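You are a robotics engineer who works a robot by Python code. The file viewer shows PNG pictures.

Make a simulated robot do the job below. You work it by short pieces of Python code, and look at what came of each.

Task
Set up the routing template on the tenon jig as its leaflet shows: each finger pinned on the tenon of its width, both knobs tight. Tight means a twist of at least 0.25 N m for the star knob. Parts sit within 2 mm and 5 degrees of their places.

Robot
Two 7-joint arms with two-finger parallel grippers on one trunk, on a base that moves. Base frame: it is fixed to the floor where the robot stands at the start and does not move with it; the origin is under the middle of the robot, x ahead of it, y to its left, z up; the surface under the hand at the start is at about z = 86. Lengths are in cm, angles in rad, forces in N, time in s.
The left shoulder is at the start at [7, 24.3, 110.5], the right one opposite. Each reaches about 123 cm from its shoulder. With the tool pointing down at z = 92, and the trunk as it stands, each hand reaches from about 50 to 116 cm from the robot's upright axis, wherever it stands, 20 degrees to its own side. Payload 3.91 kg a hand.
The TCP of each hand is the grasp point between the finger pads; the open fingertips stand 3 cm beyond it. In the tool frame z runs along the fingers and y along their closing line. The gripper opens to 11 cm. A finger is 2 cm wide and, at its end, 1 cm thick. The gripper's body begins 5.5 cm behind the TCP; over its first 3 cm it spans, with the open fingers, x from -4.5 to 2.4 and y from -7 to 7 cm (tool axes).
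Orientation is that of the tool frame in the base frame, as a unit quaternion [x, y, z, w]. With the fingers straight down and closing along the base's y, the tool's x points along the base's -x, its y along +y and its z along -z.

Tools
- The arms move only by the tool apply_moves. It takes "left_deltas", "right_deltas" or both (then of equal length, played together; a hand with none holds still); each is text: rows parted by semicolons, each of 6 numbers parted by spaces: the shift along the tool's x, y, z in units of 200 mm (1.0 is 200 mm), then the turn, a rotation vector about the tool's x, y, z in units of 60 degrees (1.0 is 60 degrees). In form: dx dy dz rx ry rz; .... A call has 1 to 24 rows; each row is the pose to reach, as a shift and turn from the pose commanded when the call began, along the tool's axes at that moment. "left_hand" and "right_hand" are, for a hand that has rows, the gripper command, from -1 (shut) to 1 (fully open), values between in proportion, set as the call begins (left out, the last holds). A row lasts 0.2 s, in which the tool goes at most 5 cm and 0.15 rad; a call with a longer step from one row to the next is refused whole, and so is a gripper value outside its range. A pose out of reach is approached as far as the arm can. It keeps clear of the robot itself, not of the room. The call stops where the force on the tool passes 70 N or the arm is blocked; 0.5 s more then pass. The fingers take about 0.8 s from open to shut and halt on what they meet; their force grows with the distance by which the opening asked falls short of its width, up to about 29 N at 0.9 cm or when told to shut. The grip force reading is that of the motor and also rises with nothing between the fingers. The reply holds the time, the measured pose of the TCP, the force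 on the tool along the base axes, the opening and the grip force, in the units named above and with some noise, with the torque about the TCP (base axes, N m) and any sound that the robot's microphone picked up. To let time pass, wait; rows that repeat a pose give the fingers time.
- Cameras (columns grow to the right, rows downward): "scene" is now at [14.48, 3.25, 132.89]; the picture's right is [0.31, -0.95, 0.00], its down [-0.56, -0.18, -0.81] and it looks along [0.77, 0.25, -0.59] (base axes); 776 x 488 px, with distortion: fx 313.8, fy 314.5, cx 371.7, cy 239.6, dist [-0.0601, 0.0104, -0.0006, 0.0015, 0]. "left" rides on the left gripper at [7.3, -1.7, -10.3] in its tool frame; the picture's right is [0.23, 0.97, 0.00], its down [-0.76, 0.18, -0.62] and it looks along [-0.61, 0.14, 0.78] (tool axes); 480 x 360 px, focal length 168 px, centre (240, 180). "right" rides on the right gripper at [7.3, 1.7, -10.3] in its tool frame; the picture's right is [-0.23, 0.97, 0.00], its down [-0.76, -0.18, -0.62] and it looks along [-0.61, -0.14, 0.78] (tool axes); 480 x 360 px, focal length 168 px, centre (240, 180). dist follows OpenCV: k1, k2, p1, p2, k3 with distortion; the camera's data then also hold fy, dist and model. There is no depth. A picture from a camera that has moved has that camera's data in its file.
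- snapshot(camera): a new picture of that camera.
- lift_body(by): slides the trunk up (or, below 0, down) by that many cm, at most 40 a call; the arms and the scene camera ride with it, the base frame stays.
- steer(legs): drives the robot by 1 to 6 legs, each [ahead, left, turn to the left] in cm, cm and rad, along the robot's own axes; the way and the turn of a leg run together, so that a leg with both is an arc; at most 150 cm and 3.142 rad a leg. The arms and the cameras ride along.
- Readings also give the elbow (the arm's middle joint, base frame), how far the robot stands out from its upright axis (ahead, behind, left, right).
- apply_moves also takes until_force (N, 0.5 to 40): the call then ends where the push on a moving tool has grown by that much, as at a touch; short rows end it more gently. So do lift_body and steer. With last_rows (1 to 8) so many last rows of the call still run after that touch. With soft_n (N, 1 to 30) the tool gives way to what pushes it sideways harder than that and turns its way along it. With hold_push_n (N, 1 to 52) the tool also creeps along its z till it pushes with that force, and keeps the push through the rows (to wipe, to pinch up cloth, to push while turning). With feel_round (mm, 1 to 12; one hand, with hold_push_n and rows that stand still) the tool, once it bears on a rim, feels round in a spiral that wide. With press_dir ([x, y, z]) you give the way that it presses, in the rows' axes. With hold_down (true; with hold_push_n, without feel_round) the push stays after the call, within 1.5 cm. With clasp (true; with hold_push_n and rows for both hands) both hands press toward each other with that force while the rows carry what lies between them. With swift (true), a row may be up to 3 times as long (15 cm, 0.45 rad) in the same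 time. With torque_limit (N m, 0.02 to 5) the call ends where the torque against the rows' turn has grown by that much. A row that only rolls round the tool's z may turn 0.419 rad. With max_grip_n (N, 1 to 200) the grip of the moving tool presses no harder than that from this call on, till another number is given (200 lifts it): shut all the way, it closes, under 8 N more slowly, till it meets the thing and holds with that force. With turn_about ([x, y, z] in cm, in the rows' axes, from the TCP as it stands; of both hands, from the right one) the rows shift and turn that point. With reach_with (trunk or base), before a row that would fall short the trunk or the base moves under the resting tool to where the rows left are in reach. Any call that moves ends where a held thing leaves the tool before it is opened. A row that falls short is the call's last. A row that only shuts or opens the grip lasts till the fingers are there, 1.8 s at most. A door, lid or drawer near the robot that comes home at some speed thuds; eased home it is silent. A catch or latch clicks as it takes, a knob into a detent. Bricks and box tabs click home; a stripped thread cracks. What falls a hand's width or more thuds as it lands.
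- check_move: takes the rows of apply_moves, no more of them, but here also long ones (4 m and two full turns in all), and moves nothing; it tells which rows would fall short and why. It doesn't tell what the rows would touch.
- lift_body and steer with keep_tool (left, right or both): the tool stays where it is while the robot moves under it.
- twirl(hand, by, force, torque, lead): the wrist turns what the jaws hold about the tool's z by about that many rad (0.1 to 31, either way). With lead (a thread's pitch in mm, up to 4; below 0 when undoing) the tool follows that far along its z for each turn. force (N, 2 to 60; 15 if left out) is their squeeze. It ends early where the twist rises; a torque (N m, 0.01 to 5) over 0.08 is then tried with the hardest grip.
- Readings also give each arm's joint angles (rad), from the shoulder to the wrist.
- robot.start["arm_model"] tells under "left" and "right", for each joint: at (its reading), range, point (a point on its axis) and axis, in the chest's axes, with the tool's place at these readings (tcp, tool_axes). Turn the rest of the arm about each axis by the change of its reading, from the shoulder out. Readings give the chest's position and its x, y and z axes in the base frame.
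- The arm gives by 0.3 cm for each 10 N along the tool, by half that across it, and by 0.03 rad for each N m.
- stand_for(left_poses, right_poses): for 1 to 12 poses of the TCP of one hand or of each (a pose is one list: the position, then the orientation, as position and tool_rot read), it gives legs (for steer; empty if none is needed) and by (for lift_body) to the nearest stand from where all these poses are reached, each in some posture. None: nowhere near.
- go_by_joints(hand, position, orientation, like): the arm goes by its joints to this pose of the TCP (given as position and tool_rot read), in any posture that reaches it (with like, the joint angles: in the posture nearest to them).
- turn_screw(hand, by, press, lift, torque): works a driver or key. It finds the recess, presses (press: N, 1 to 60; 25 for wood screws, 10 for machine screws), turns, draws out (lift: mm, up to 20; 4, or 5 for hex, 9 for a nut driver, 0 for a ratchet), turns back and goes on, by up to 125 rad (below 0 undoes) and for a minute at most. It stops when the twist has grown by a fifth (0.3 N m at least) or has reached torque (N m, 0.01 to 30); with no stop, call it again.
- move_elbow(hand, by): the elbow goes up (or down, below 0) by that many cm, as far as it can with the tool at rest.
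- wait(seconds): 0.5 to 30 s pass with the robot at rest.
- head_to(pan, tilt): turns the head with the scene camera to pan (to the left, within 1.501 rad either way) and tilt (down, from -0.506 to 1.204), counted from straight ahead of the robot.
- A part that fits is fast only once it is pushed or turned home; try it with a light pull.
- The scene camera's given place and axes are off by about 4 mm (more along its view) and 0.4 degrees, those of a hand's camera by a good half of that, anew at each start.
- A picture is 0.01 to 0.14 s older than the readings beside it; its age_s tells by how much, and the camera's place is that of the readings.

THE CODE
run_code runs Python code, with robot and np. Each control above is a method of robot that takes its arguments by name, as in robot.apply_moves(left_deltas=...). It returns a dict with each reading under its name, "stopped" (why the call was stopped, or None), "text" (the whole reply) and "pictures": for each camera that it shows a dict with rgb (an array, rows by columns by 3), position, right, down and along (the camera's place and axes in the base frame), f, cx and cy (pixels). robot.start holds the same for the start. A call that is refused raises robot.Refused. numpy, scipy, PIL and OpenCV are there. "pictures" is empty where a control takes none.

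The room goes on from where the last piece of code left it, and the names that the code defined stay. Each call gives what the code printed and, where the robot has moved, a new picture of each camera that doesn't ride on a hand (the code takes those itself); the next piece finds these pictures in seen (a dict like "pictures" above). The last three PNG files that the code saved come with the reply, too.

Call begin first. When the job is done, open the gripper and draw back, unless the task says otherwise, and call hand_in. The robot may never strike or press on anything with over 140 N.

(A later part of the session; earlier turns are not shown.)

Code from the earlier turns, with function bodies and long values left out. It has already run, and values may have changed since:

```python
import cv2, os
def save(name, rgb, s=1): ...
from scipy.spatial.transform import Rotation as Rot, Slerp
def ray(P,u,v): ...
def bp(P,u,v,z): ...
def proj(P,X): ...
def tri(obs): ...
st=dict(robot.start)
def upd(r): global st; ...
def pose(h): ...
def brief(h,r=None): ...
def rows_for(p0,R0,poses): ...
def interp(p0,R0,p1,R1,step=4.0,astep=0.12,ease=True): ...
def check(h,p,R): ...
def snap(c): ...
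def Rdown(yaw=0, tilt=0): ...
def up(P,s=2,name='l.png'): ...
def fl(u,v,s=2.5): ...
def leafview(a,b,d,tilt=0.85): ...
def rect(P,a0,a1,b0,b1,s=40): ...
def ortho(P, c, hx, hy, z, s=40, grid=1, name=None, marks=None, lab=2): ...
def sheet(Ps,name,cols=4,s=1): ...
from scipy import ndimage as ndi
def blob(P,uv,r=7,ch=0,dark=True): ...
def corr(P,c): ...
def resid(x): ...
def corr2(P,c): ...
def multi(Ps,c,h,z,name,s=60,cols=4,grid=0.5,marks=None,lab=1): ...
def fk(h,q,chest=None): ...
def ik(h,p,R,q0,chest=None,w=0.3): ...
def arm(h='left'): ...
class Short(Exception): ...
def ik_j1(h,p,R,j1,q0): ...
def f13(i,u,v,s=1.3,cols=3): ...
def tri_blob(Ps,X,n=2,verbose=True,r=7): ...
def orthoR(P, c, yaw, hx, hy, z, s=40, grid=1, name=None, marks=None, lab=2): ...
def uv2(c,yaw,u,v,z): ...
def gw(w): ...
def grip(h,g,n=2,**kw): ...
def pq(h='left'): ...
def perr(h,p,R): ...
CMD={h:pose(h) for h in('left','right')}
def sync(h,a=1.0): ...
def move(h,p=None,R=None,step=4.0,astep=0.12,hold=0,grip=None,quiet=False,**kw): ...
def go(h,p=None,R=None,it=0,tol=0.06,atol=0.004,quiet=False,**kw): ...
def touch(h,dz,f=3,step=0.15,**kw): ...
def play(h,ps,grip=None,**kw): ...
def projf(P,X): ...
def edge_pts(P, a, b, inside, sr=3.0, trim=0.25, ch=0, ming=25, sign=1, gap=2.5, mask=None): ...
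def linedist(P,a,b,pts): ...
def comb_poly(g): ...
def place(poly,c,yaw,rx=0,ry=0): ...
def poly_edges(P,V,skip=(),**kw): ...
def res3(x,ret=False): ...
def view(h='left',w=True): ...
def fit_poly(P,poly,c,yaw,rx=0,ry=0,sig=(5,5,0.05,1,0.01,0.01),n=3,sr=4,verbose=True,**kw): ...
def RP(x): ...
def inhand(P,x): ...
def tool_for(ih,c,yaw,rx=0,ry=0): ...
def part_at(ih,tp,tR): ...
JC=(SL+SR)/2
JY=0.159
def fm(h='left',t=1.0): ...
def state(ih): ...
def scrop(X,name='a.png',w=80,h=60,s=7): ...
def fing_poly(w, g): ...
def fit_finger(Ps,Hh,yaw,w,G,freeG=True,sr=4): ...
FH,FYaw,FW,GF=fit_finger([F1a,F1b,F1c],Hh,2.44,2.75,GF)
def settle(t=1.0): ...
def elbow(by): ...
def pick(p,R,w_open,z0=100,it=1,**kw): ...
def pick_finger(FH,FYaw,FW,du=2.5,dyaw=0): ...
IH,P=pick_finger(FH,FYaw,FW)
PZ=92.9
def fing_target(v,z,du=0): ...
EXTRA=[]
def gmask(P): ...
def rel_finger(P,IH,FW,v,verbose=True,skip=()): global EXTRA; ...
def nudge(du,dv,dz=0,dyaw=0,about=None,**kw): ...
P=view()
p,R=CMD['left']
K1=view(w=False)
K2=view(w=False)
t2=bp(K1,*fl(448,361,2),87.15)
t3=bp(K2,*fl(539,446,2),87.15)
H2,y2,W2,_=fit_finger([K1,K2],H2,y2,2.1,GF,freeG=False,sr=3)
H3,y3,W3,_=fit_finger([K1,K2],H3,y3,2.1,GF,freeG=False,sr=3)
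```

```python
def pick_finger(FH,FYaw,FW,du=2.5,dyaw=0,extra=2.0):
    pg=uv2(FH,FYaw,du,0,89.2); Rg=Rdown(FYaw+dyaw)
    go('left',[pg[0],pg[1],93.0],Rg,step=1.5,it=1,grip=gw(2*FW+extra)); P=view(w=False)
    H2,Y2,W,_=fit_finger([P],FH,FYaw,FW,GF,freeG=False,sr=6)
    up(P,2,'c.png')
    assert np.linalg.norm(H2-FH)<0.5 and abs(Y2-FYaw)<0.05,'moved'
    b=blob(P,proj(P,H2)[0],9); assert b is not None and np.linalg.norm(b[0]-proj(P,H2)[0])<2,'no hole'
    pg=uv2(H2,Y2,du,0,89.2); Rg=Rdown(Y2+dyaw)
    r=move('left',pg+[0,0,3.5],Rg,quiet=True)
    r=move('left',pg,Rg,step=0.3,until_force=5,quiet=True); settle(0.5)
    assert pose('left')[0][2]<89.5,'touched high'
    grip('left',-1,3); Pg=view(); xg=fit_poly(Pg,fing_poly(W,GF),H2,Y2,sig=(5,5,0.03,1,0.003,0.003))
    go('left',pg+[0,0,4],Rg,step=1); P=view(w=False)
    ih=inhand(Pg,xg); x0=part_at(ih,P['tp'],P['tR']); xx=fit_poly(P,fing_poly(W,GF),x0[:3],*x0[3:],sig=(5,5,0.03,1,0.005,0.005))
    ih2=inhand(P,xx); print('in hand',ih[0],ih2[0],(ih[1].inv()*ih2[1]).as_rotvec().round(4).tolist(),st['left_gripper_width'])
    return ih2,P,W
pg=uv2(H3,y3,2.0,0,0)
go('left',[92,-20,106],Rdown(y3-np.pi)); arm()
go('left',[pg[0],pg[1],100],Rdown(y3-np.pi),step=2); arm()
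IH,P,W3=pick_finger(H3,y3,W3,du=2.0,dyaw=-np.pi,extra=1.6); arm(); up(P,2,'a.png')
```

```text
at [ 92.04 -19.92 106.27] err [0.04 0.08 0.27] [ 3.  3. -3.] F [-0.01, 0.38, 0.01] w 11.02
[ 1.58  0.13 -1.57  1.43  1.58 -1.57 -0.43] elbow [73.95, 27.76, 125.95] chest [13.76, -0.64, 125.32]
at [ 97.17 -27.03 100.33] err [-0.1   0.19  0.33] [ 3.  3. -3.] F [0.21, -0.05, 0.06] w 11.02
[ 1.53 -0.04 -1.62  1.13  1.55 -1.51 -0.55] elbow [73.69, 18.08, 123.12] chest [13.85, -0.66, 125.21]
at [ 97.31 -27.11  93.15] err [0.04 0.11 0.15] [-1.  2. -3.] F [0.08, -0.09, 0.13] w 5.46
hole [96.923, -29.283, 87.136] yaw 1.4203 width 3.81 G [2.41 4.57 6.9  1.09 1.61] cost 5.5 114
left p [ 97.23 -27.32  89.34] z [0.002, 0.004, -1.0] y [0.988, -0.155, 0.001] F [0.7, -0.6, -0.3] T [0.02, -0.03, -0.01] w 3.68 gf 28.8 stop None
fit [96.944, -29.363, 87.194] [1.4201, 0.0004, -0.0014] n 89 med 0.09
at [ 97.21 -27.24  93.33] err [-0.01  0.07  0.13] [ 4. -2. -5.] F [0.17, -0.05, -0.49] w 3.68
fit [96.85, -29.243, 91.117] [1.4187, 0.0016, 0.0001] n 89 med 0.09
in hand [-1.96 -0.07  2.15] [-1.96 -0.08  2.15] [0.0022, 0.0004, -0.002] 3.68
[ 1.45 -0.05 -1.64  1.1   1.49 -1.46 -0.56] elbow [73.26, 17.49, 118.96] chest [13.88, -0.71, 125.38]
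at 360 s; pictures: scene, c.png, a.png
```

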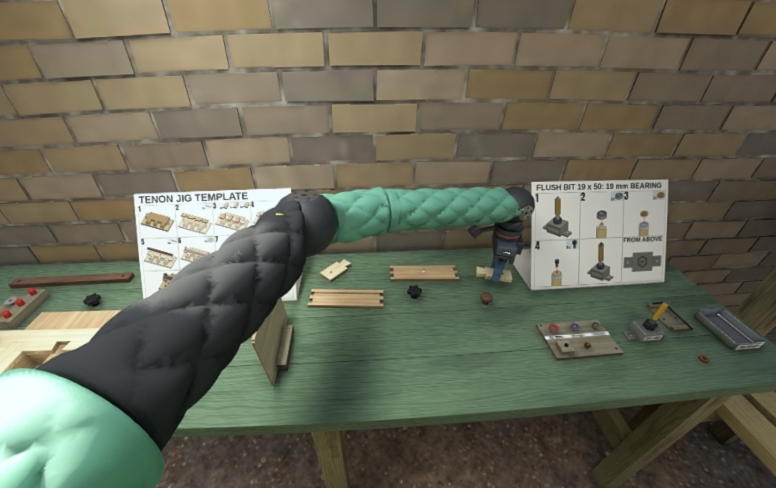

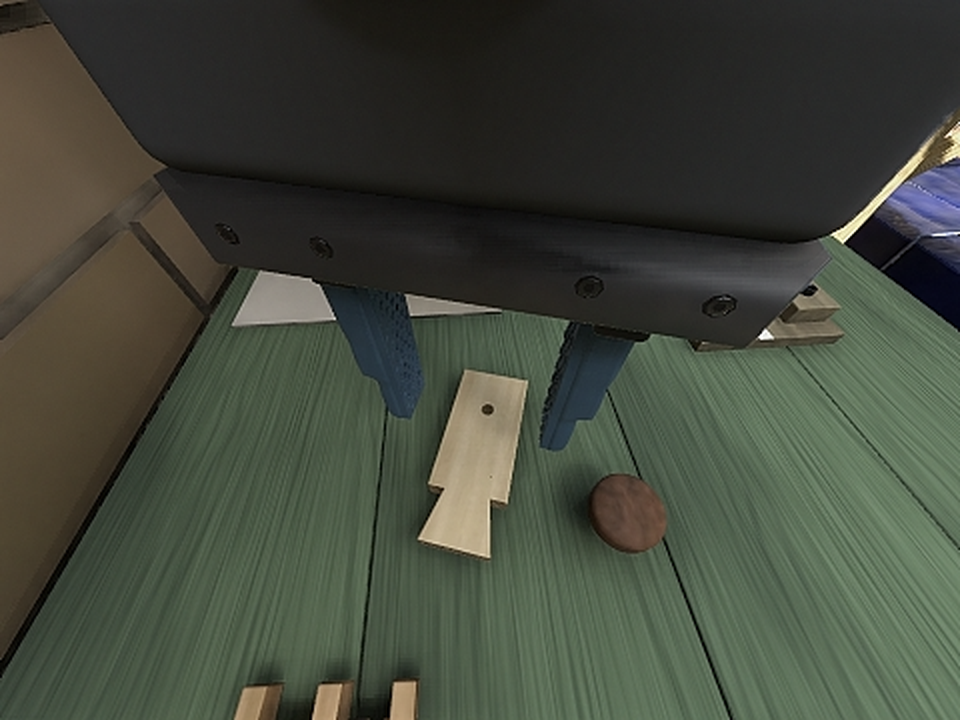

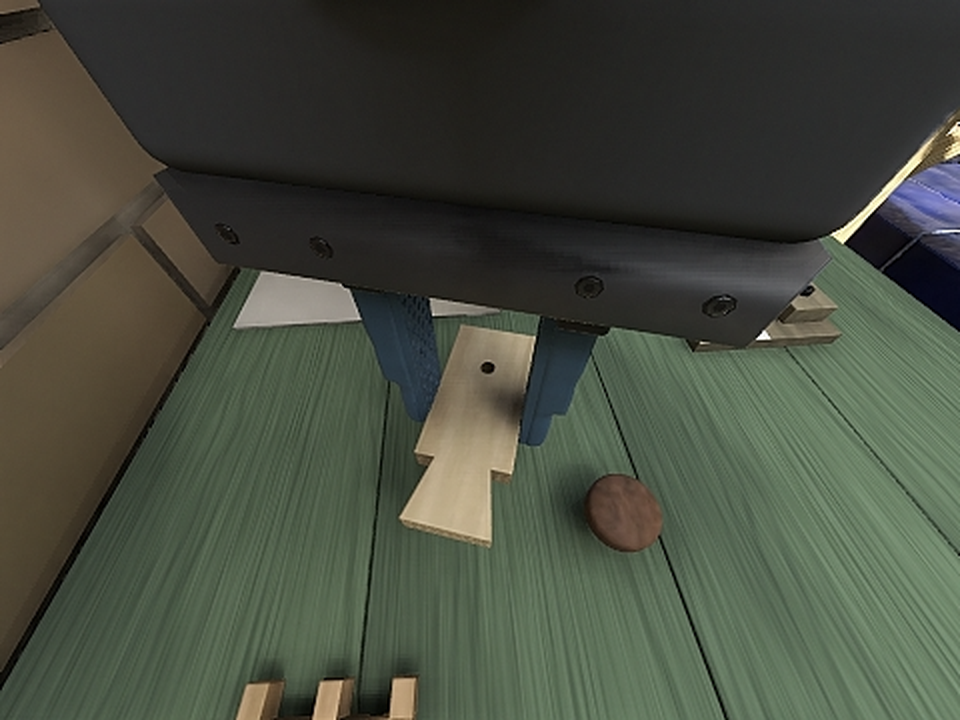

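```python
go('left',[93,-22,108],CMD['left'][1],step=2.5,quiet=True)
go('left',[76,8,114],Rdown(-2.0),quiet=True); go('left',[64,45,112],Rdown(-2.5),quiet=True); arm()
r=upd(robot.head_to(pan=0.9,tilt=0.65))
p,R=tool_for(IH,fing_target(0,103),JY); go('left',p,R,step=3); arm()
p,R=tool_for(IH,fing_target(0,PZ+1.7),JY); go('left',p,R,step=1.5,it=1); arm()
P=view(w=False); up(P,2,'a.png'); d,xp=rel_finger(P,IH,W3,0)
```

```text
[ 1.59  1.53 -1.45  2.32  1.67 -1.67 -1.7 ] elbow [26.38, 78.07, 125.85] chest [13.49, -0.08, 125.27]
at [ 56.96  70.94 105.1 ] err [-0.06 -0.   -0.05] [-4.  2.  7.] F [0.11, 0.17, -0.07] w 3.68
[ 1.53  1.89 -1.56  2.08  1.57 -1.53 -2.79] elbow [6.84, 76.85, 125.89] chest [13.26, 0.01, 125.17]
at [56.94 70.87 96.88] err [-0.08 -0.07  0.13] [-2. -2.  1.] F [-0.06, 0.02, -0.1] w 3.68
[ 1.46  1.87 -1.67  2.06  1.5  -1.36 -2.78] elbow [7.9, 77.09, 126.23] chest [13.31, 0.08, 125.11]
fit [62.554, 71.828, 92.901] [0.1582, -0.0022, 0.0003] n 352 med 0.1
rel u,v,z [-0.073, -0.212, 1.724] yaw,rx,ry [0.0003, -0.0018, -0.0019] v at tongue -0.21
at 381 s; pictures: scene, a.png
```

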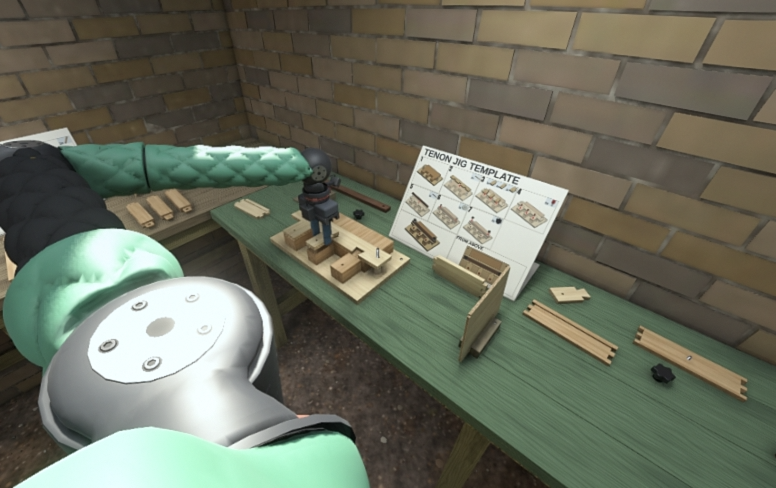

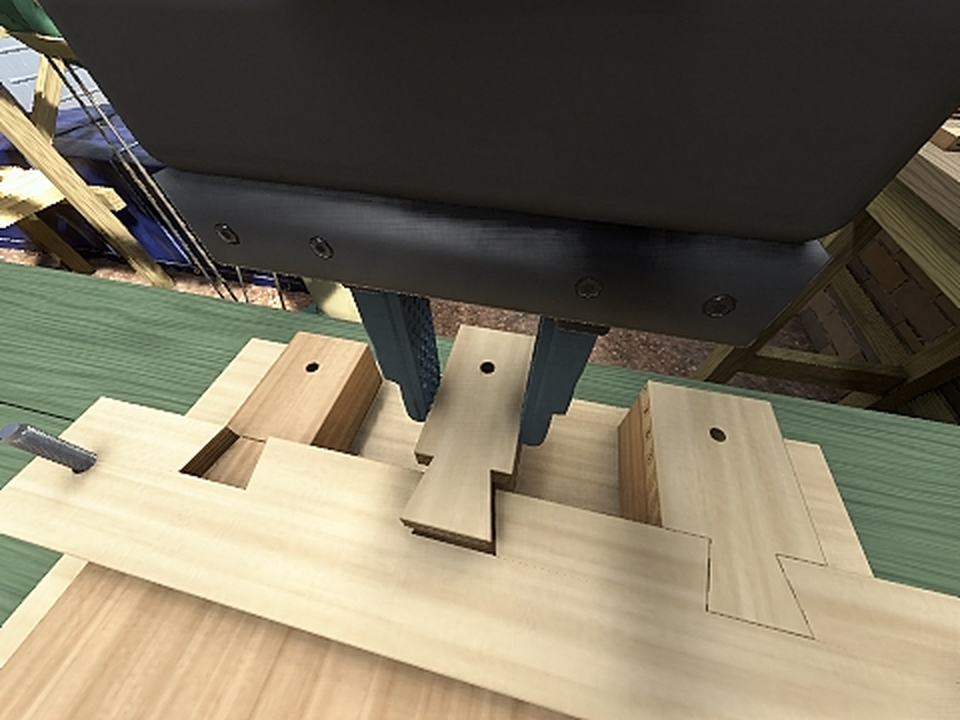

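```python
def servo_finger(IH,W,v,du=0.03,n=6,zt=1.45):
    for i in range(n):
        P=view(w=False); d,xp=rel_finger(P,IH,W,v,verbose=False); d[0]-=du; tv=d[1]+5.7*d[3]
        print('rel',d.round(3).tolist(),round(tv,3))
        if abs(d[0])<0.04 and abs(tv)<0.04 and abs(d[3])<0.006 and d[2]<zt+0.15: return True
        g=0.8 if i==0 else 0.6
        nudge(-g*d[0],-g*tv,-g*(d[2]-zt),-0.6*d[3],about=uv2(JC,JY,-1.8,v,94),quiet=True)
    return False
ok=servo_finger(IH,W3,0)
if ok:
    r=touch('left',1.9,f=3.5,step=0.1); P=view(); d,xp=rel_finger(P,IH,W3,0); print(fm()); save('a.png',np.ascontiguousarray(P['rgb'][::-1,::-1][130:310,110:360]),5)
```

```text
rel [-0.102, -0.212, 1.724, 0.0, -0.002, -0.002] -0.21
rel [0.034, 0.017, 1.55, 0.0, -0.0, -0.001] 0.018
left p [56.9  71.1  96.24] z [0.004, -0.004, -1.0] y [0.157, -0.988, 0.004] F [0.1, -0.1, -0.3] T [0.02, -0.01, -0.01] w 3.68 gf 29.0 stop stopped in row 6 (left hand): the force on the tool changed by as much as was asked; the commanded pose now lies on the row's line, as far along as the tool got
fit [62.651, 71.915, 93.012] [0.1583, 0.0005, 0.0004] n 350 med 0.09
rel u,v,z [0.021, -0.051, 1.163] yaw,rx,ry [0.0003, 0.0013, -0.0035] v at tongue -0.049
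(array([-0.07, -0.13, -0.3 ]), array([ 0.03, -0.01, -0.01]))
at 386 s; pictures: scene, a.png
```

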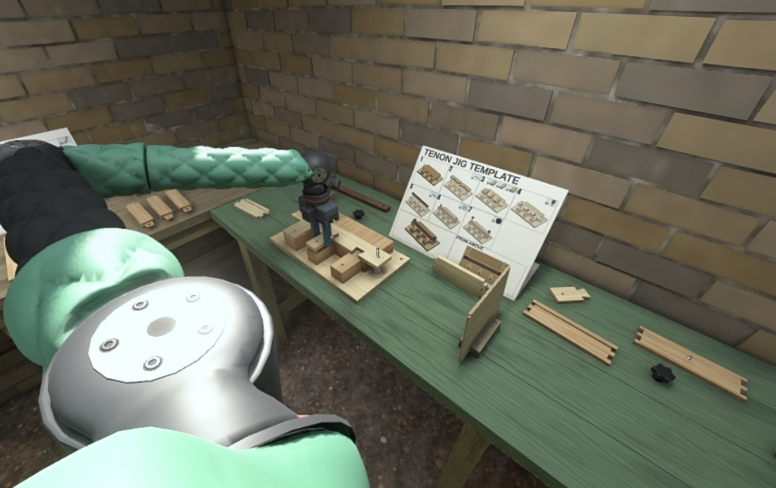

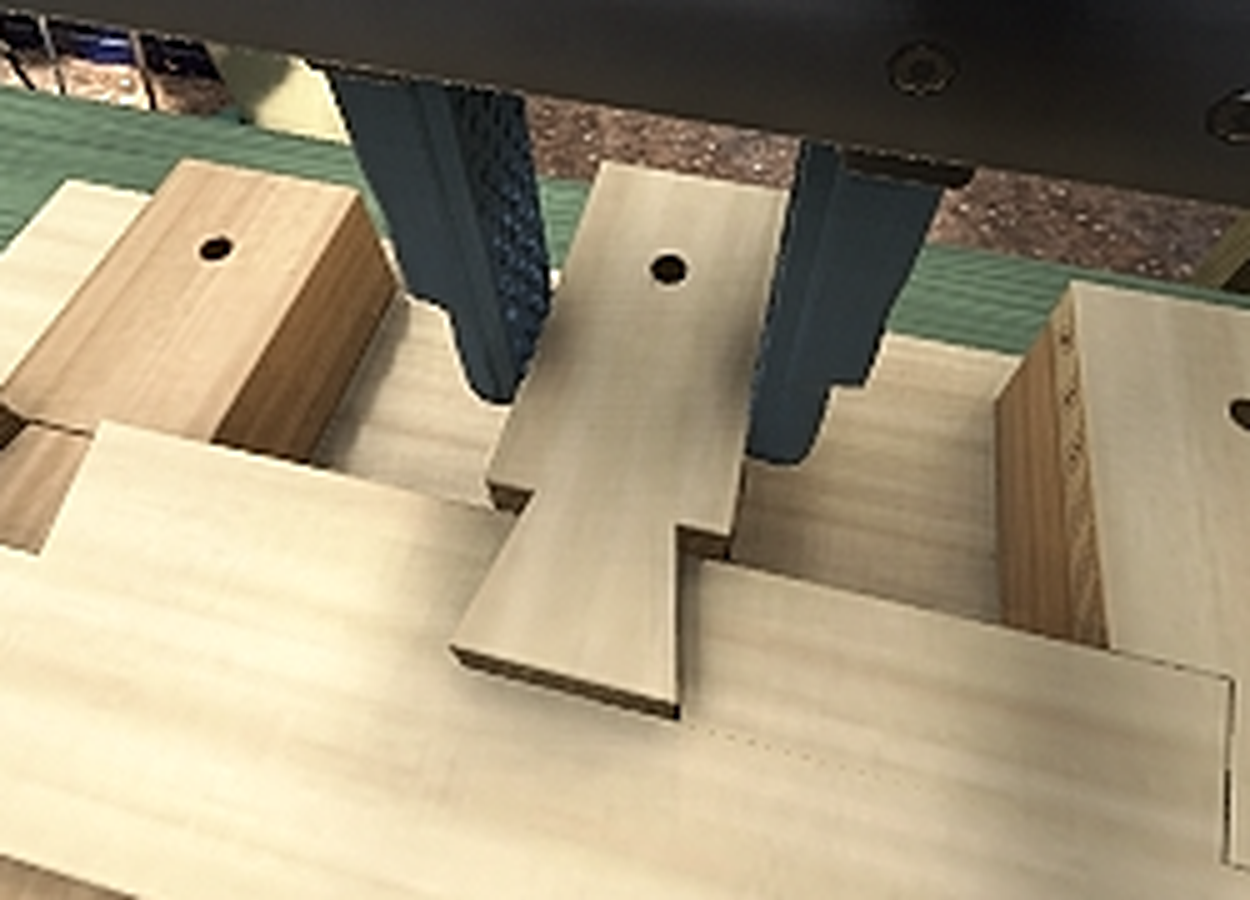

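```python
nudge(0,0.06,0.05,quiet=True); P=view(w=False); d,xp=rel_finger(P,IH,W3,0)
r=touch('left',1.7,f=3.5,step=0.08); P=view(); d,xp=rel_finger(P,IH,W3,0); print(fm()); save('a.png',np.ascontiguousarray(P['rgb'][::-1,::-1][130:310,110:360]),5)
```

```text
fit [62.509, 71.884, 92.851] [0.1588, -0.0012, 0.0004] n 348 med 0.1
rel u,v,z [0.055, 0.063, 1.214] yaw,rx,ry [0.0002, -0.0012, -0.0018] v at tongue 0.064
left p [56.93 71.11 96.39] z [0.004, -0.004, -1.0] y [0.157, -0.988, 0.004] F [-0.1, -0.5, -0.7] T [-0.02, -0.01, -0.03] w 3.68 gf 29.1 stop stopped in row 4 (left hand): the force on the tool changed by as much as was asked; the commanded pose now lies on the row's line, as far along as the tool got
fit [62.513, 71.885, 92.849] [0.159, -0.0014, 0.0003] n 346 med 0.1
rel u,v,z [0.035, 0.027, 1.176] yaw,rx,ry [-0.0, -0.0012, -0.0017] v at tongue 0.027
(array([-0.15,  0.25, -0.17]), array([ 0.03, -0.02,  0.04]))
at 391 s; pictures: scene, a.png
```

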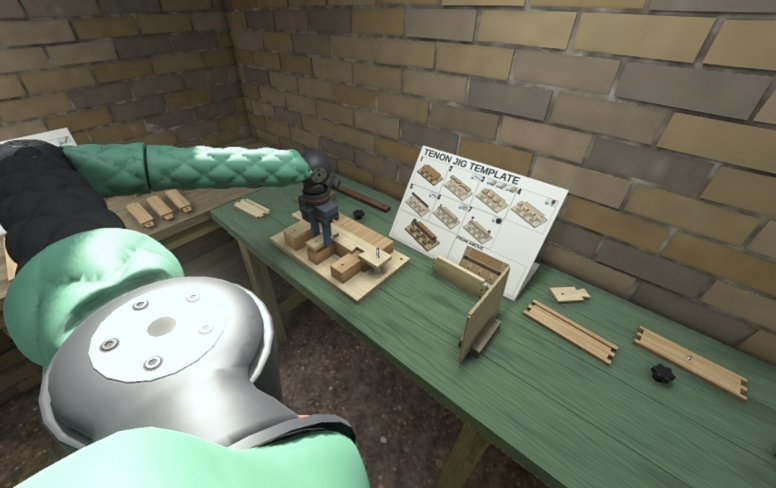

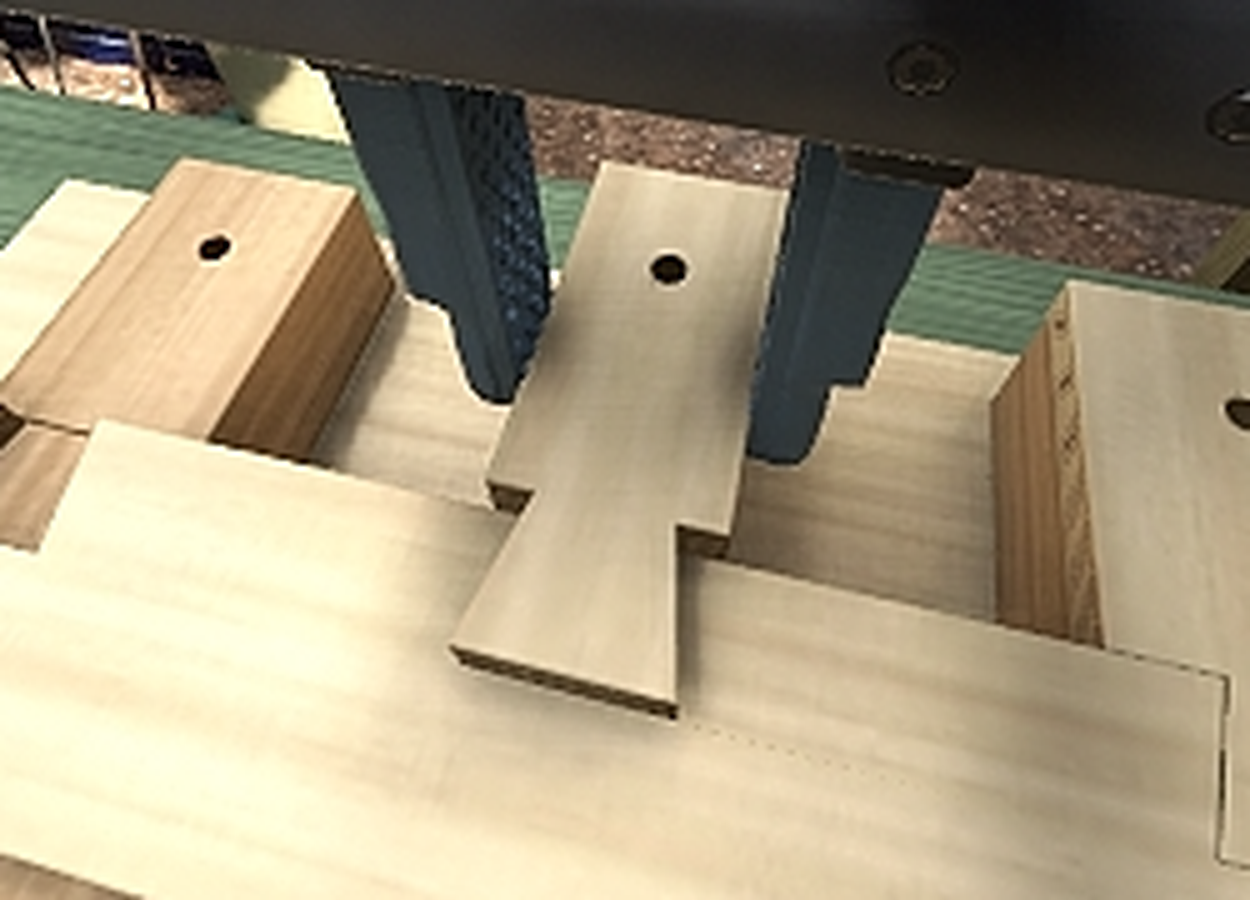

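```python
b=blob(P,proj(P,uv2(xp[:3],xp[3],-7.5,10.38,xp[2]))[0],9); print('seated hole',Rot.from_euler('z',-xp[3]).apply(bp(P,*b[0],xp[2])-xp[:3]))
def wiggle(r0,r1,dz,turns=2,n=20):
    p,R=CMD['left']; ps=[]
    for i in range(n):
        t=(i+1)/n; rr=r0+(r1-r0)*t; a=2*np.pi*turns*t
        ps.append((p+uv2([0,0],JY,rr*np.cos(a+np.pi),rr*np.sin(a+np.pi),-dz*min(1,(i+1)/2)),R))
    ps+=[(p+[0,0,-dz],R)]*2
    r=play('left',ps); print(r['stopped'],fm())
nudge(-0.06,-0.02,0.05,quiet=True); P=view(w=False); d,xp=rel_finger(P,IH,W3,0)
r=touch('left',1.7,f=3.5,step=0.08); P=view(); d,xp=rel_finger(P,IH,W3,0)
if d[2]>1.0:
    wiggle(0.04,0.14,0.14); P=view(); d,xp=rel_finger(P,IH,W3,0)
save('a.png',np.ascontiguousarray(P['rgb'][::-1,::-1][130:310,110:360]),5)
```

```text
seated hole [-7.49 10.41  0.  ]
fit [62.52, 71.896, 92.84] [0.1589, -0.0016, 0.008] n 350 med 0.1
rel u,v,z [-0.008, 0.052, 1.235] yaw,rx,ry [0.0001, -0.0012, -0.0018] v at tongue 0.052
left p [56.96 71.13 95.12] z [0.002, -0.004, -1.0] y [0.157, -0.988, 0.004] F [0.4, 0.3, 1.1] T [-0.01, 0.05, -0.03] w 3.68 gf 29.4 stop stopped in row 18 (left hand): the force on the tool changed by as much as was asked; the commanded pose now lies on the row's line, as far along as the tool got
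fit [62.582, 71.847, 92.885] [0.1591, -0.0022, 0.0135] n 344 med 0.1
rel u,v,z [-0.033, 0.026, 0.015] yaw,rx,ry [0.0001, -0.0016, -0.0002] v at tongue 0.026
at 397 s; pictures: scene, a.png
```

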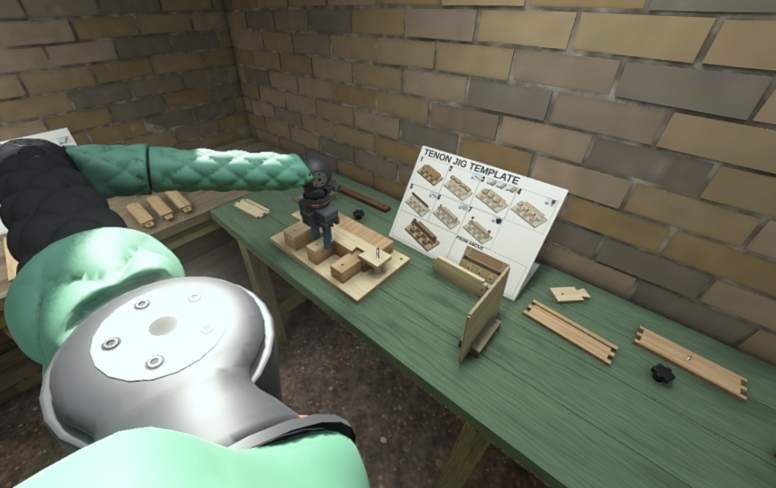

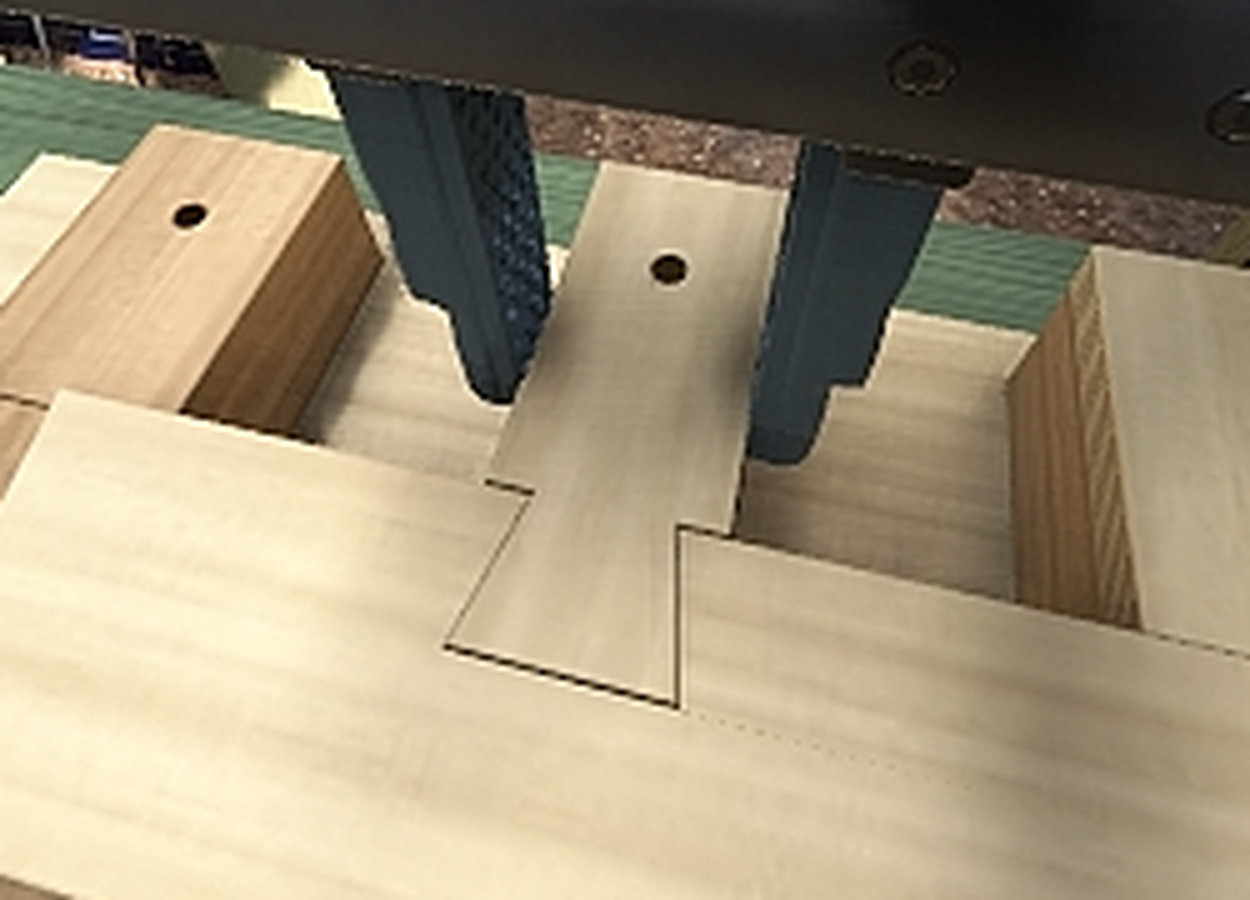

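```python
grip('left',gw(5.4),3)
p,R=CMD['left']; go('left',p+[0,0,12],R,step=1.5)
go('left',[58,70,112],Rdown(JY)); arm()
r=upd(robot.head_to(pan=0.1,tilt=0.6))
sync('right'); arm('right')
pg=uv2(H2,y2,1.0,0,89.2)
for yw in (y2+np.pi,y2):
    q,e,el=ik('right',pg,Rdown(yw),np.array([1.5,0.3,-1.4,1.3,-1.5,1.6,0.])); print(yw,q,e,el)
check('right',[80,0,115],Rdown(1.3))
```

```text
left p [56.95 71.12 95.1 ] z [0.002, -0.004, -1.0] y [0.157, -0.988, 0.004] F [-0.5, 0.0, -0.2] T [-0.01, -0.01, -0.01] w 5.41 gf 0.1 stop None
at [ 56.85  71.1  106.94] err [-0.16 -0.05 -0.18] [-2.  0.  1.] F [-0.02, -0.08, -0.02] w 5.41
clock: 402.4
left_position: [57.01, 70.95, 107.34]
left_tool_rot: [0.999, -0.033, 0.001, 0.0]
left_contact_force: [1.1, -1.3, 0.2]
left_wrist_torque: [0.02, -0.03, -0.02]
left_gripper_width: 5.41
left_gripper_force: 0.0
left_joint angles: [1.639, 1.883, -1.592, 2.077, 1.573, -1.616, -3.011]
left_elbow: [7.0, 77.05, 124.3]
left hand out of reach, approached as far as the arm can: row 3 (row 3: joint 7 at its end (1 is at the shoulder); short by 0.2 cm and 0.122 rad)
right_position: [54.74, -57.92, 131.87]
right_tool_rot: [0.002, 1.0, 0.0, 0.0]
right_contact_force: [-0.5, -1.0, -0.4]
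right_wrist_torque: [0.01, 0.0, 0.0]
right_gripper_width: 11.0
right_gripper_force: 0.2
right_joint angles: [1.311, 1.747, -0.759, 2.182, -1.192, 1.983, -2.606]
right_elbow: [14.09, -78.06, 129.51]
left joints allow a turn about the tool's z of: [0.0, -5.934]
trunk travel left (down, up): [-69.7, 24.3]
robot x, y, heading: [13.05, -0.09, -0.004]
stands out: [54.1, 27.0, 83.9, 86.6]
chest position: [13.29, 0.09, 125.13]
chest axes: [[1.0, -0.0017, -0.0027], [0.0017, 1.0, -0.0005], [0.0027, 0.0005, 1.0]]
head pan, tilt: [0.899, 0.649]
Traceback (most recent call last):
  File "code54", line 4, in <module>
    go('left',[58,70,112],Rdown(JY)); arm()
    ~~^^^^^^^^^^^^^^^^^^^^^^^^^^^^^^
  File "code27", line 27, in go
    if r['stopped'] or 'out of reach' in r['text']: print(r['text']); raise Short(str(r['stopped']))
                                                                      ^^^^^^^^^^^^^^^^^^^^^^^^^^^^^^
Short: None
at 402 s; pictures: scene
```

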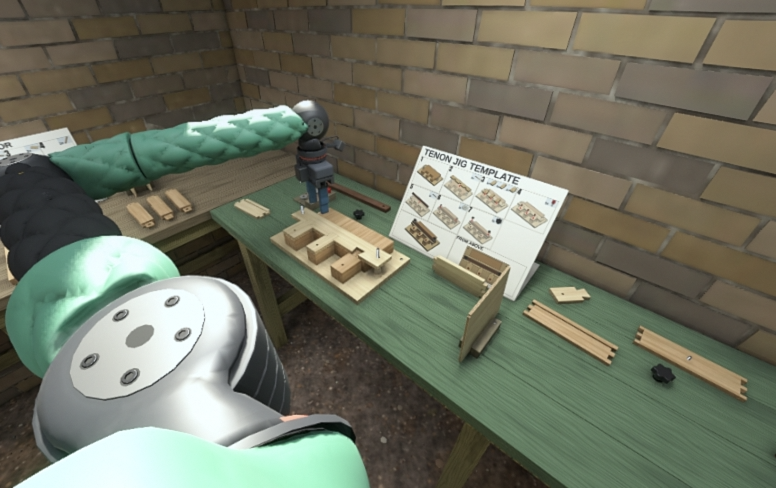

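```python
go('left',[58,70,112],Rdown(-1.5)); go('left',[58,70,112],Rdown(JY)); arm()
r=upd(robot.head_to(pan=0.1,tilt=0.6))
sync('right'); arm('right')
pg=uv2(H2,y2,1.0,0,89.2)
for yw in (y2+np.pi,y2,0):
  for j7 in (-2,2):
    q,e,el=ik('right',pg,Rdown(yw),np.array([1.5,0.3,-1.4,1.3,-1.5,1.6,j7])); print(round(yw,2),q,round(e,2),el)
```

```text
at [ 57.99  69.93 111.95] err [-0.01 -0.07 -0.05] [ 6.  0. -6.] F [-0.13, -0.05, -0.16] w 5.41
at [ 58.01  69.77 112.05] err [ 0.01 -0.23  0.05] [-6. -0. -1.] F [-0.24, 0.24, 0.07] w 5.41
[ 1.47  1.86 -1.36  2.07  1.65 -1.65  0.38] elbow [8.15, 76.99, 127.03] chest [13.32, -0.04, 124.9]
[ 1.28  1.75 -0.73  2.18 -1.19  1.98 -2.61] elbow [13.8, -77.86, 129.65] chest [13.32, -0.04, 124.9]
2.52 [ 1.96 -0.1  -2.57  1.62 -2.39  0.18 -3.  ] 20.11 [ 70.2  -17.66 142.52]
2.52 [ 1.45  0.04 -1.73  1.13 -1.61  1.38  1.72] 0.0 [ 73.16 -23.19 117.99]
-0.62 [ 1.45  0.04 -1.73  1.12 -1.61  1.37 -1.42] 0.0 [ 73.17 -23.18 118.04]
-0.62 [ 1.31 -0.3  -2.57  0.03 -0.16  1.32  3.  ] 35.83 [ 68.08  -6.78 109.16]
0 [ 1.45  0.04 -1.73  1.12 -1.6   1.37 -2.04] 0.0 [ 73.17 -23.17 118.1 ]
0 [ 1.37 -0.4  -2.57  0.03 -0.48  1.52  3.  ] 20.63 [ 67.    -1.97 112.43]
at 413 s; pictures: scene
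```

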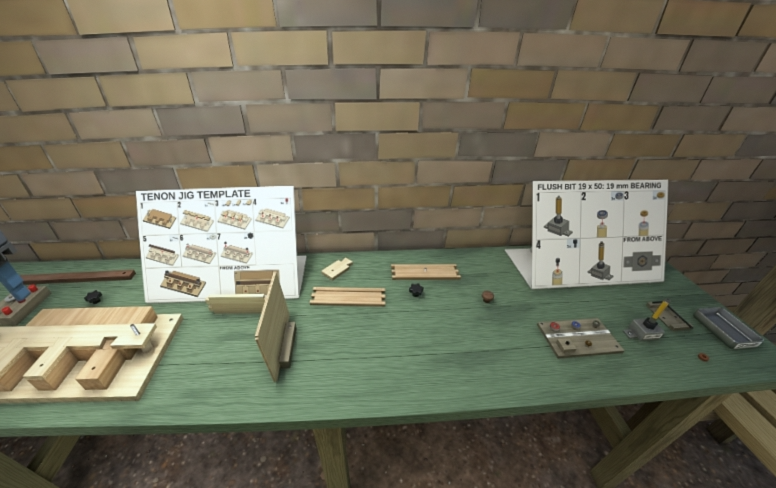

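```python
go('right',[68,-30,122],Rdown(-1.0)); arm('right')
go('right',[84,2,114],Rdown(-0.6)); arm('right')
go('right',[94,13,106],Rdown(-0.3),step=2.5); arm('right'); R1=view('right',w=False)
def gmask(P):
    r=P['rgb'].astype(int); m=(r[...,2]>r[...,0]+12)
    m=ndi.binary_opening(m,iterations=1); m=ndi.binary_dilation(m,iterations=5)
    yy,xx=np.mgrid[:360,:480]
    if P.get('cam')=='right': xx=479-xx
    m|=yy>184+(xx-100)*0.148-3
    for poly in EXTRA:
        k=np.zeros((360,480),np.uint8); cv2.fillPoly(k,[cv2.convexHull(np.round(proj(P,poly)).astype(np.int32))],1)
        m|=ndi.binary_dilation(k>0,iterations=4)
    return m
R1['cam']='right'
up(R1,2,'a.png'); ortho(R1,(100,19),13,14,86,30,name='b.png')
_=fit_finger([R1],H2,y2,W2,GF,freeG=False,sr=5)
```

```text
at [ 68.15 -29.92 122.01] err [0.15 0.08 0.01] [-6.  1. -1.] F [0.1, -0.23, 0.16] w 11.0
[ 1.48  1.14 -1.1   2.28 -1.35  1.89 -0.98] elbow [45.47, -72.46, 125.36] chest [13.52, 0.29, 125.71]
at [ 84.06   2.05 113.83] err [ 0.06  0.05 -0.17] [-3. -3. -3.] F [0.1, -0.42, -0.06] w 11.0
[ 1.53  0.47 -1.38  1.85 -1.57  1.74 -1.17] elbow [69.26, -45.6, 124.96] chest [13.65, 0.4, 126.06]
at [ 94.04  13.07 105.87] err [ 0.04  0.07 -0.13] [ 1. -4. -1.] F [-0.03, 0.05, 0.17] w 11.0
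[ 1.48  0.24 -1.46  1.48 -1.67  1.65 -1.61] elbow [73.29, -33.39, 121.69] chest [13.81, 0.59, 126.06]
hole [97.8, 19.858, 87.163] yaw -0.6262 width 4.77 G [2.41 4.57 6.9  1.1  1.61] cost 19.5 78
at 423 s; pictures: scene, a.png, b.png
```

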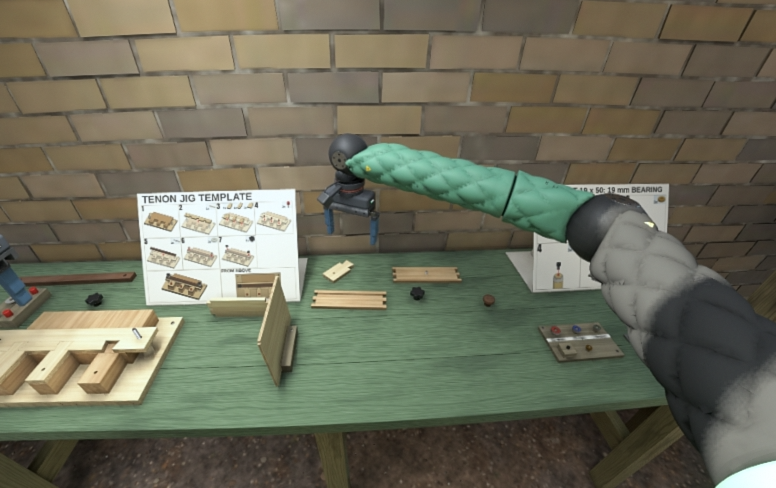

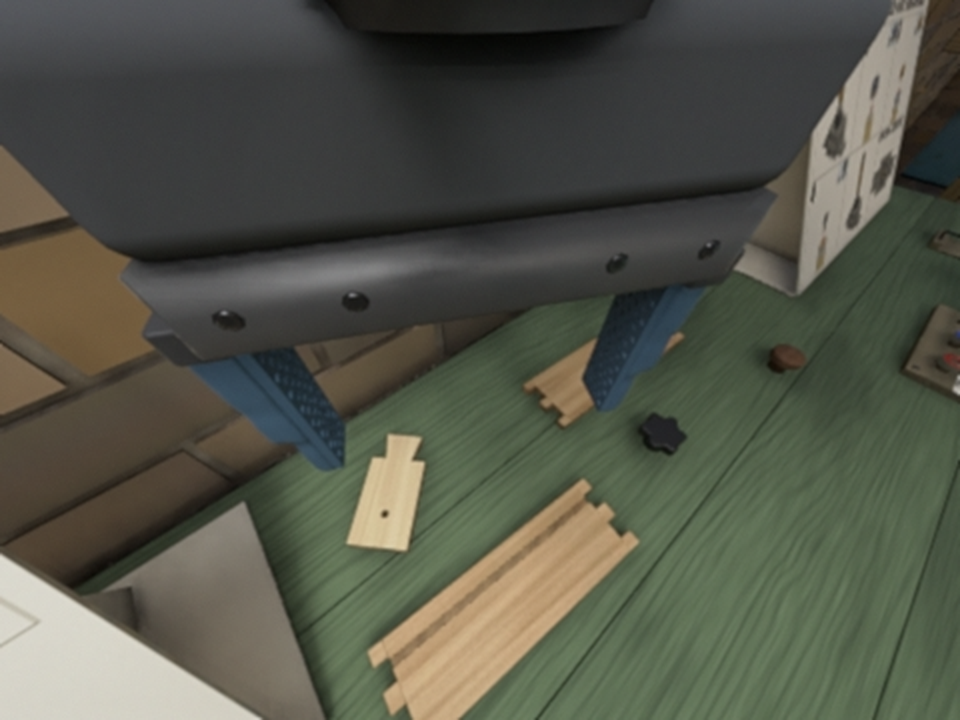

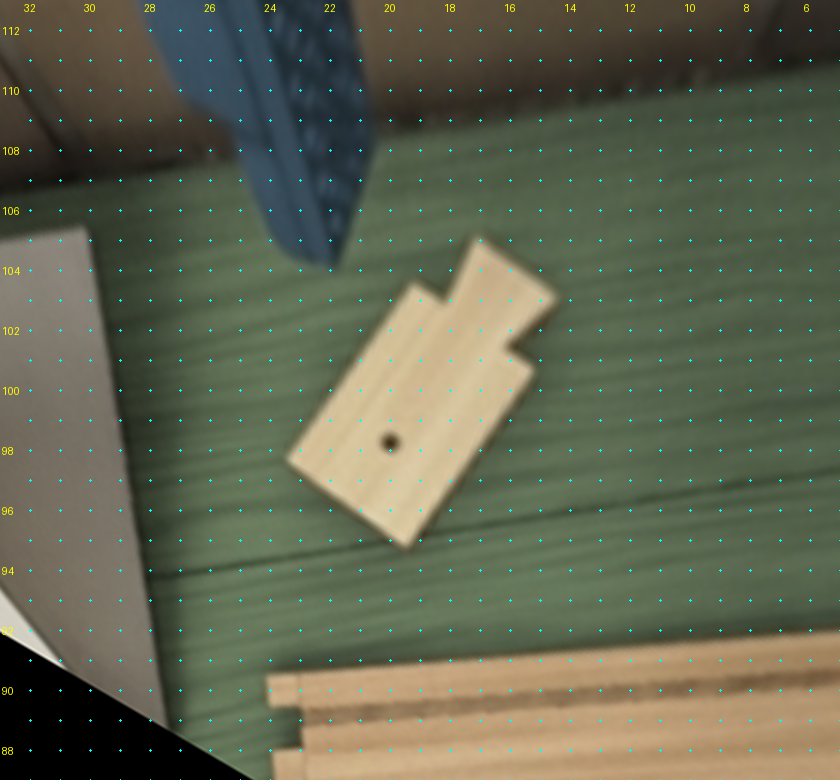

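```python
go('right',[90,4,108],Rdown(-1.2),quiet=True,grip=gw(6.8)); go('right',[90,4,108],Rdown(-2.6),quiet=True); 
Rr=Rdown(y2-np.pi); go('right',[92,8,106],Rr); arm('right')
Hm=np.array([97.85,19.5,87.15]); pg=uv2(Hm,y2,0.9,0,89.25)
go('right',[pg[0],pg[1],100],Rr,step=1.5,until_force=8); 
go('right',[pg[0],pg[1],92.5],Rr,step=1,until_force=8); arm('right'); R2=view('right',w=False); R2['cam']='right'
Hr,yr,_,_=fit_finger([R2],Hm,y2,W2,GF,freeG=False,sr=7); up(R2,2,'a.png'); scrop([99,19,98],'b.png')
```

```text
at [ 92.08   8.04 106.16] err [0.08 0.04 0.16] [-5.  4.  2.] F [-0.16, -0.15, -0.32] w 6.79
[ 1.41  0.32 -1.36  1.59 -1.73  1.73  1.87] elbow [71.68, -38.04, 118.53] chest [13.95, 0.64, 126.1]
at [ 98.54  19.04 100.1 ] err [-0.04  0.07  0.1 ] [-5.  4.  2.] F [-0.4, -0.13, 0.19] w 6.79
at [98.48 18.96 92.55] err [-0.1  -0.01  0.05] [-5.  4.  2.] F [-0.07, -0.39, 0.18] w 6.79
[ 1.33  0.08 -1.46  1.21 -1.83  1.56  1.74] elbow [72.37, -24.78, 113.4] chest [13.85, 0.7, 126.02]
hole [97.72, 19.014, 87.139] yaw -0.6221 width 4.7 G [2.41 4.57 6.89 1.1  1.61] cost 12.0 131
at 446 s; pictures: scene, a.png, b.png
```

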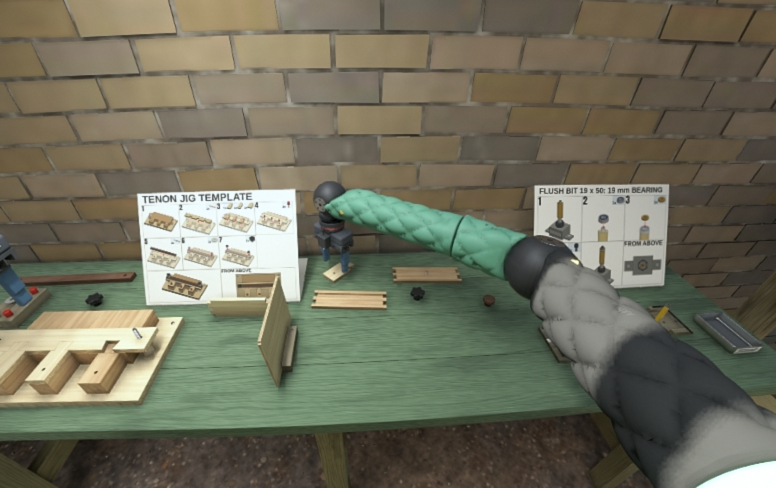

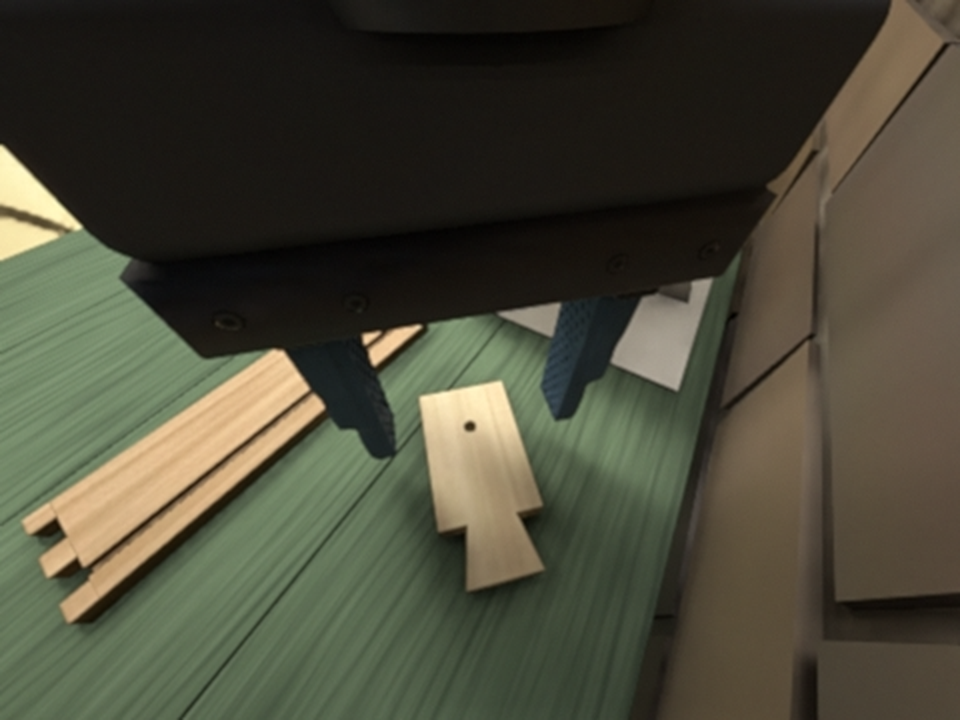

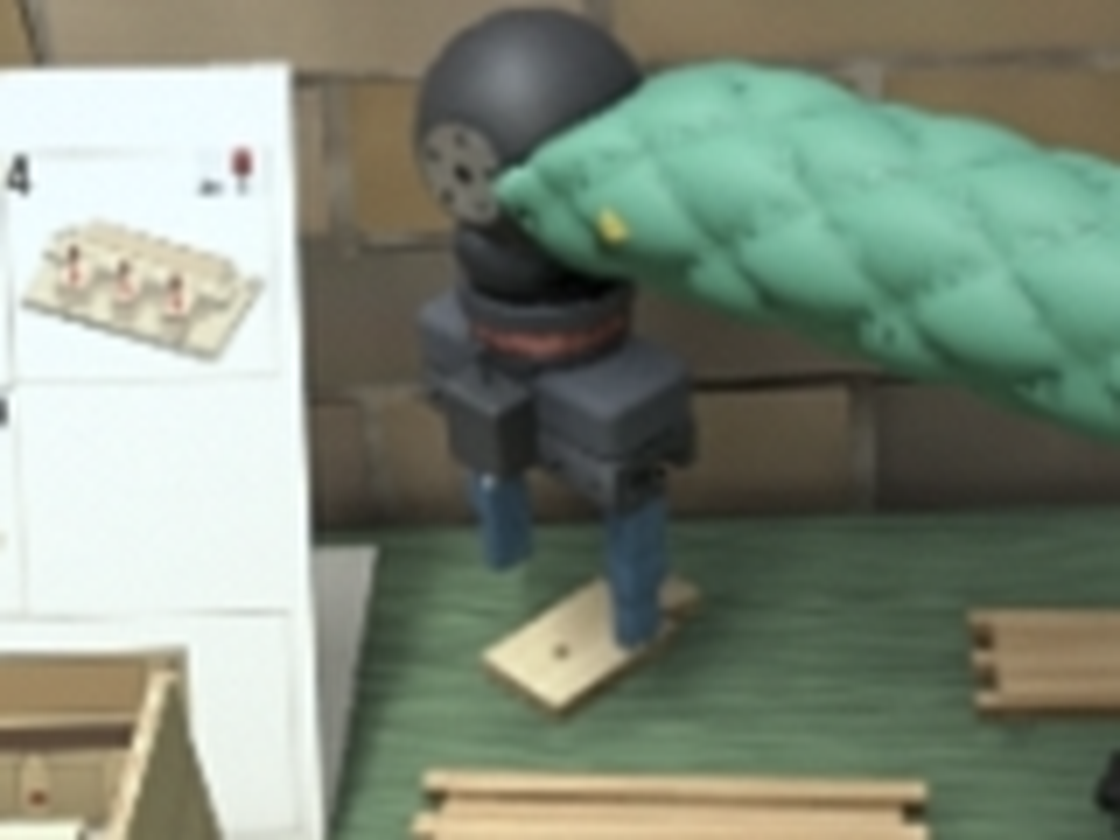

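```python
pg=uv2([97.85,19.3],y2,0.9,0,89.2)
r=move('right',pg,Rr,step=0.3,until_force=5); settle(0.5); assert pose('right')[0][2]<89.5
grip('right',-1,3); assert 4.3<st['right_gripper_width']<4.8
go('right',pg+[0,0,5],Rr,step=1.2); go('right',[90,6,100],Rr,step=2); arm('right')
R3=Rdown(y2-np.pi+0.5)
go('right',[74,-2,98],R3,step=3); arm('right')
go('right',[74,-2,91],R3,step=1.5)
touch('right',2.4,f=4,step=0.2); assert pose('right')[0][2]<89.5
grip('right',gw(6.8),3); pr=pose('right')[0]
go('right',[74,-2,105],R3,step=2.5)
go('right',[68,-30,122],Rdown(-2.0),quiet=True); go('right',[58,-52,128],Rdown(-0.6)); arm('right')
```

```text
right p [98.55 18.83 89.23] z [-0.004, -0.005, -1.0] y [-0.583, -0.813, 0.006] F [0.4, 1.1, -0.7] T [-0.02, -0.02, -0.01] w 6.79 gf 0.0 stop None
right p [98.52 18.81 89.26] z [-0.003, -0.001, -1.0] y [-0.584, -0.812, 0.003] F [0.0, 0.2, 0.1] T [-0.04, 0.07, 0.02] w 4.61 gf 29.2 stop None
at [98.56 18.77 94.29] err [-0.02 -0.    0.09] [-2.  1.  0.] F [0.13, -0.18, -0.3] w 4.61
at [ 89.98   5.98 100.17] err [-0.02 -0.02  0.17] [-3. -1.  2.] F [0.12, 0.02, -0.21] w 4.61
[ 1.35  0.37 -1.41  1.66 -1.77  1.66  1.88] elbow [70.52, -40.73, 115.78] chest [13.81, 0.63, 126.1]
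at [73.94 -2.01 98.12] err [-0.06 -0.01  0.12] [-2. -4.  2.] F [0.2, 0.16, -0.24] w 4.61
[ 1.3   0.59 -1.45  2.1  -1.79  1.65  1.6 ] elbow [65.11, -52.01, 114.34] chest [13.74, 0.42, 126.03]
at [73.94 -2.11 90.97] err [-0.06 -0.11 -0.03] [-2. -4.  2.] F [-0.24, 0.06, -0.5] w 4.61
right p [74.19 -1.97 89.16] z [0.002, -0.004, -1.0] y [-0.122, -0.993, 0.004] F [0.0, -0.3, 1.1] T [0.03, 0.06, -0.03] w 4.61 gf 28.6 stop stopped in row 12 (right hand): the force on the tool changed by as much as was asked; the commanded pose now lies on the row's line, as far along as the tool got
right p [74.15 -1.97 89.13] z [0.002, -0.004, -1.0] y [-0.122, -0.993, 0.004] F [0.9, -0.5, -0.1] T [-0.02, -0.02, -0.03] w 6.8 gf 0.1 stop None
at [ 73.96  -1.91 105.05] err [-0.04  0.09  0.05] [-4. -2.  2.] F [-0.09, 0.07, -0.14] w 6.8
at [ 58.03 -51.95 127.96] err [ 0.03  0.05 -0.04] [-2.  1.  1.] F [0.17, 0.03, 0.12] w 6.8
[ 1.45  1.64 -0.97  2.26 -1.24  1.93 -1.86] elbow [19.55, -78.22, 128.67] chest [13.44, -0.02, 126.31]
at 477 s; pictures: scene
```

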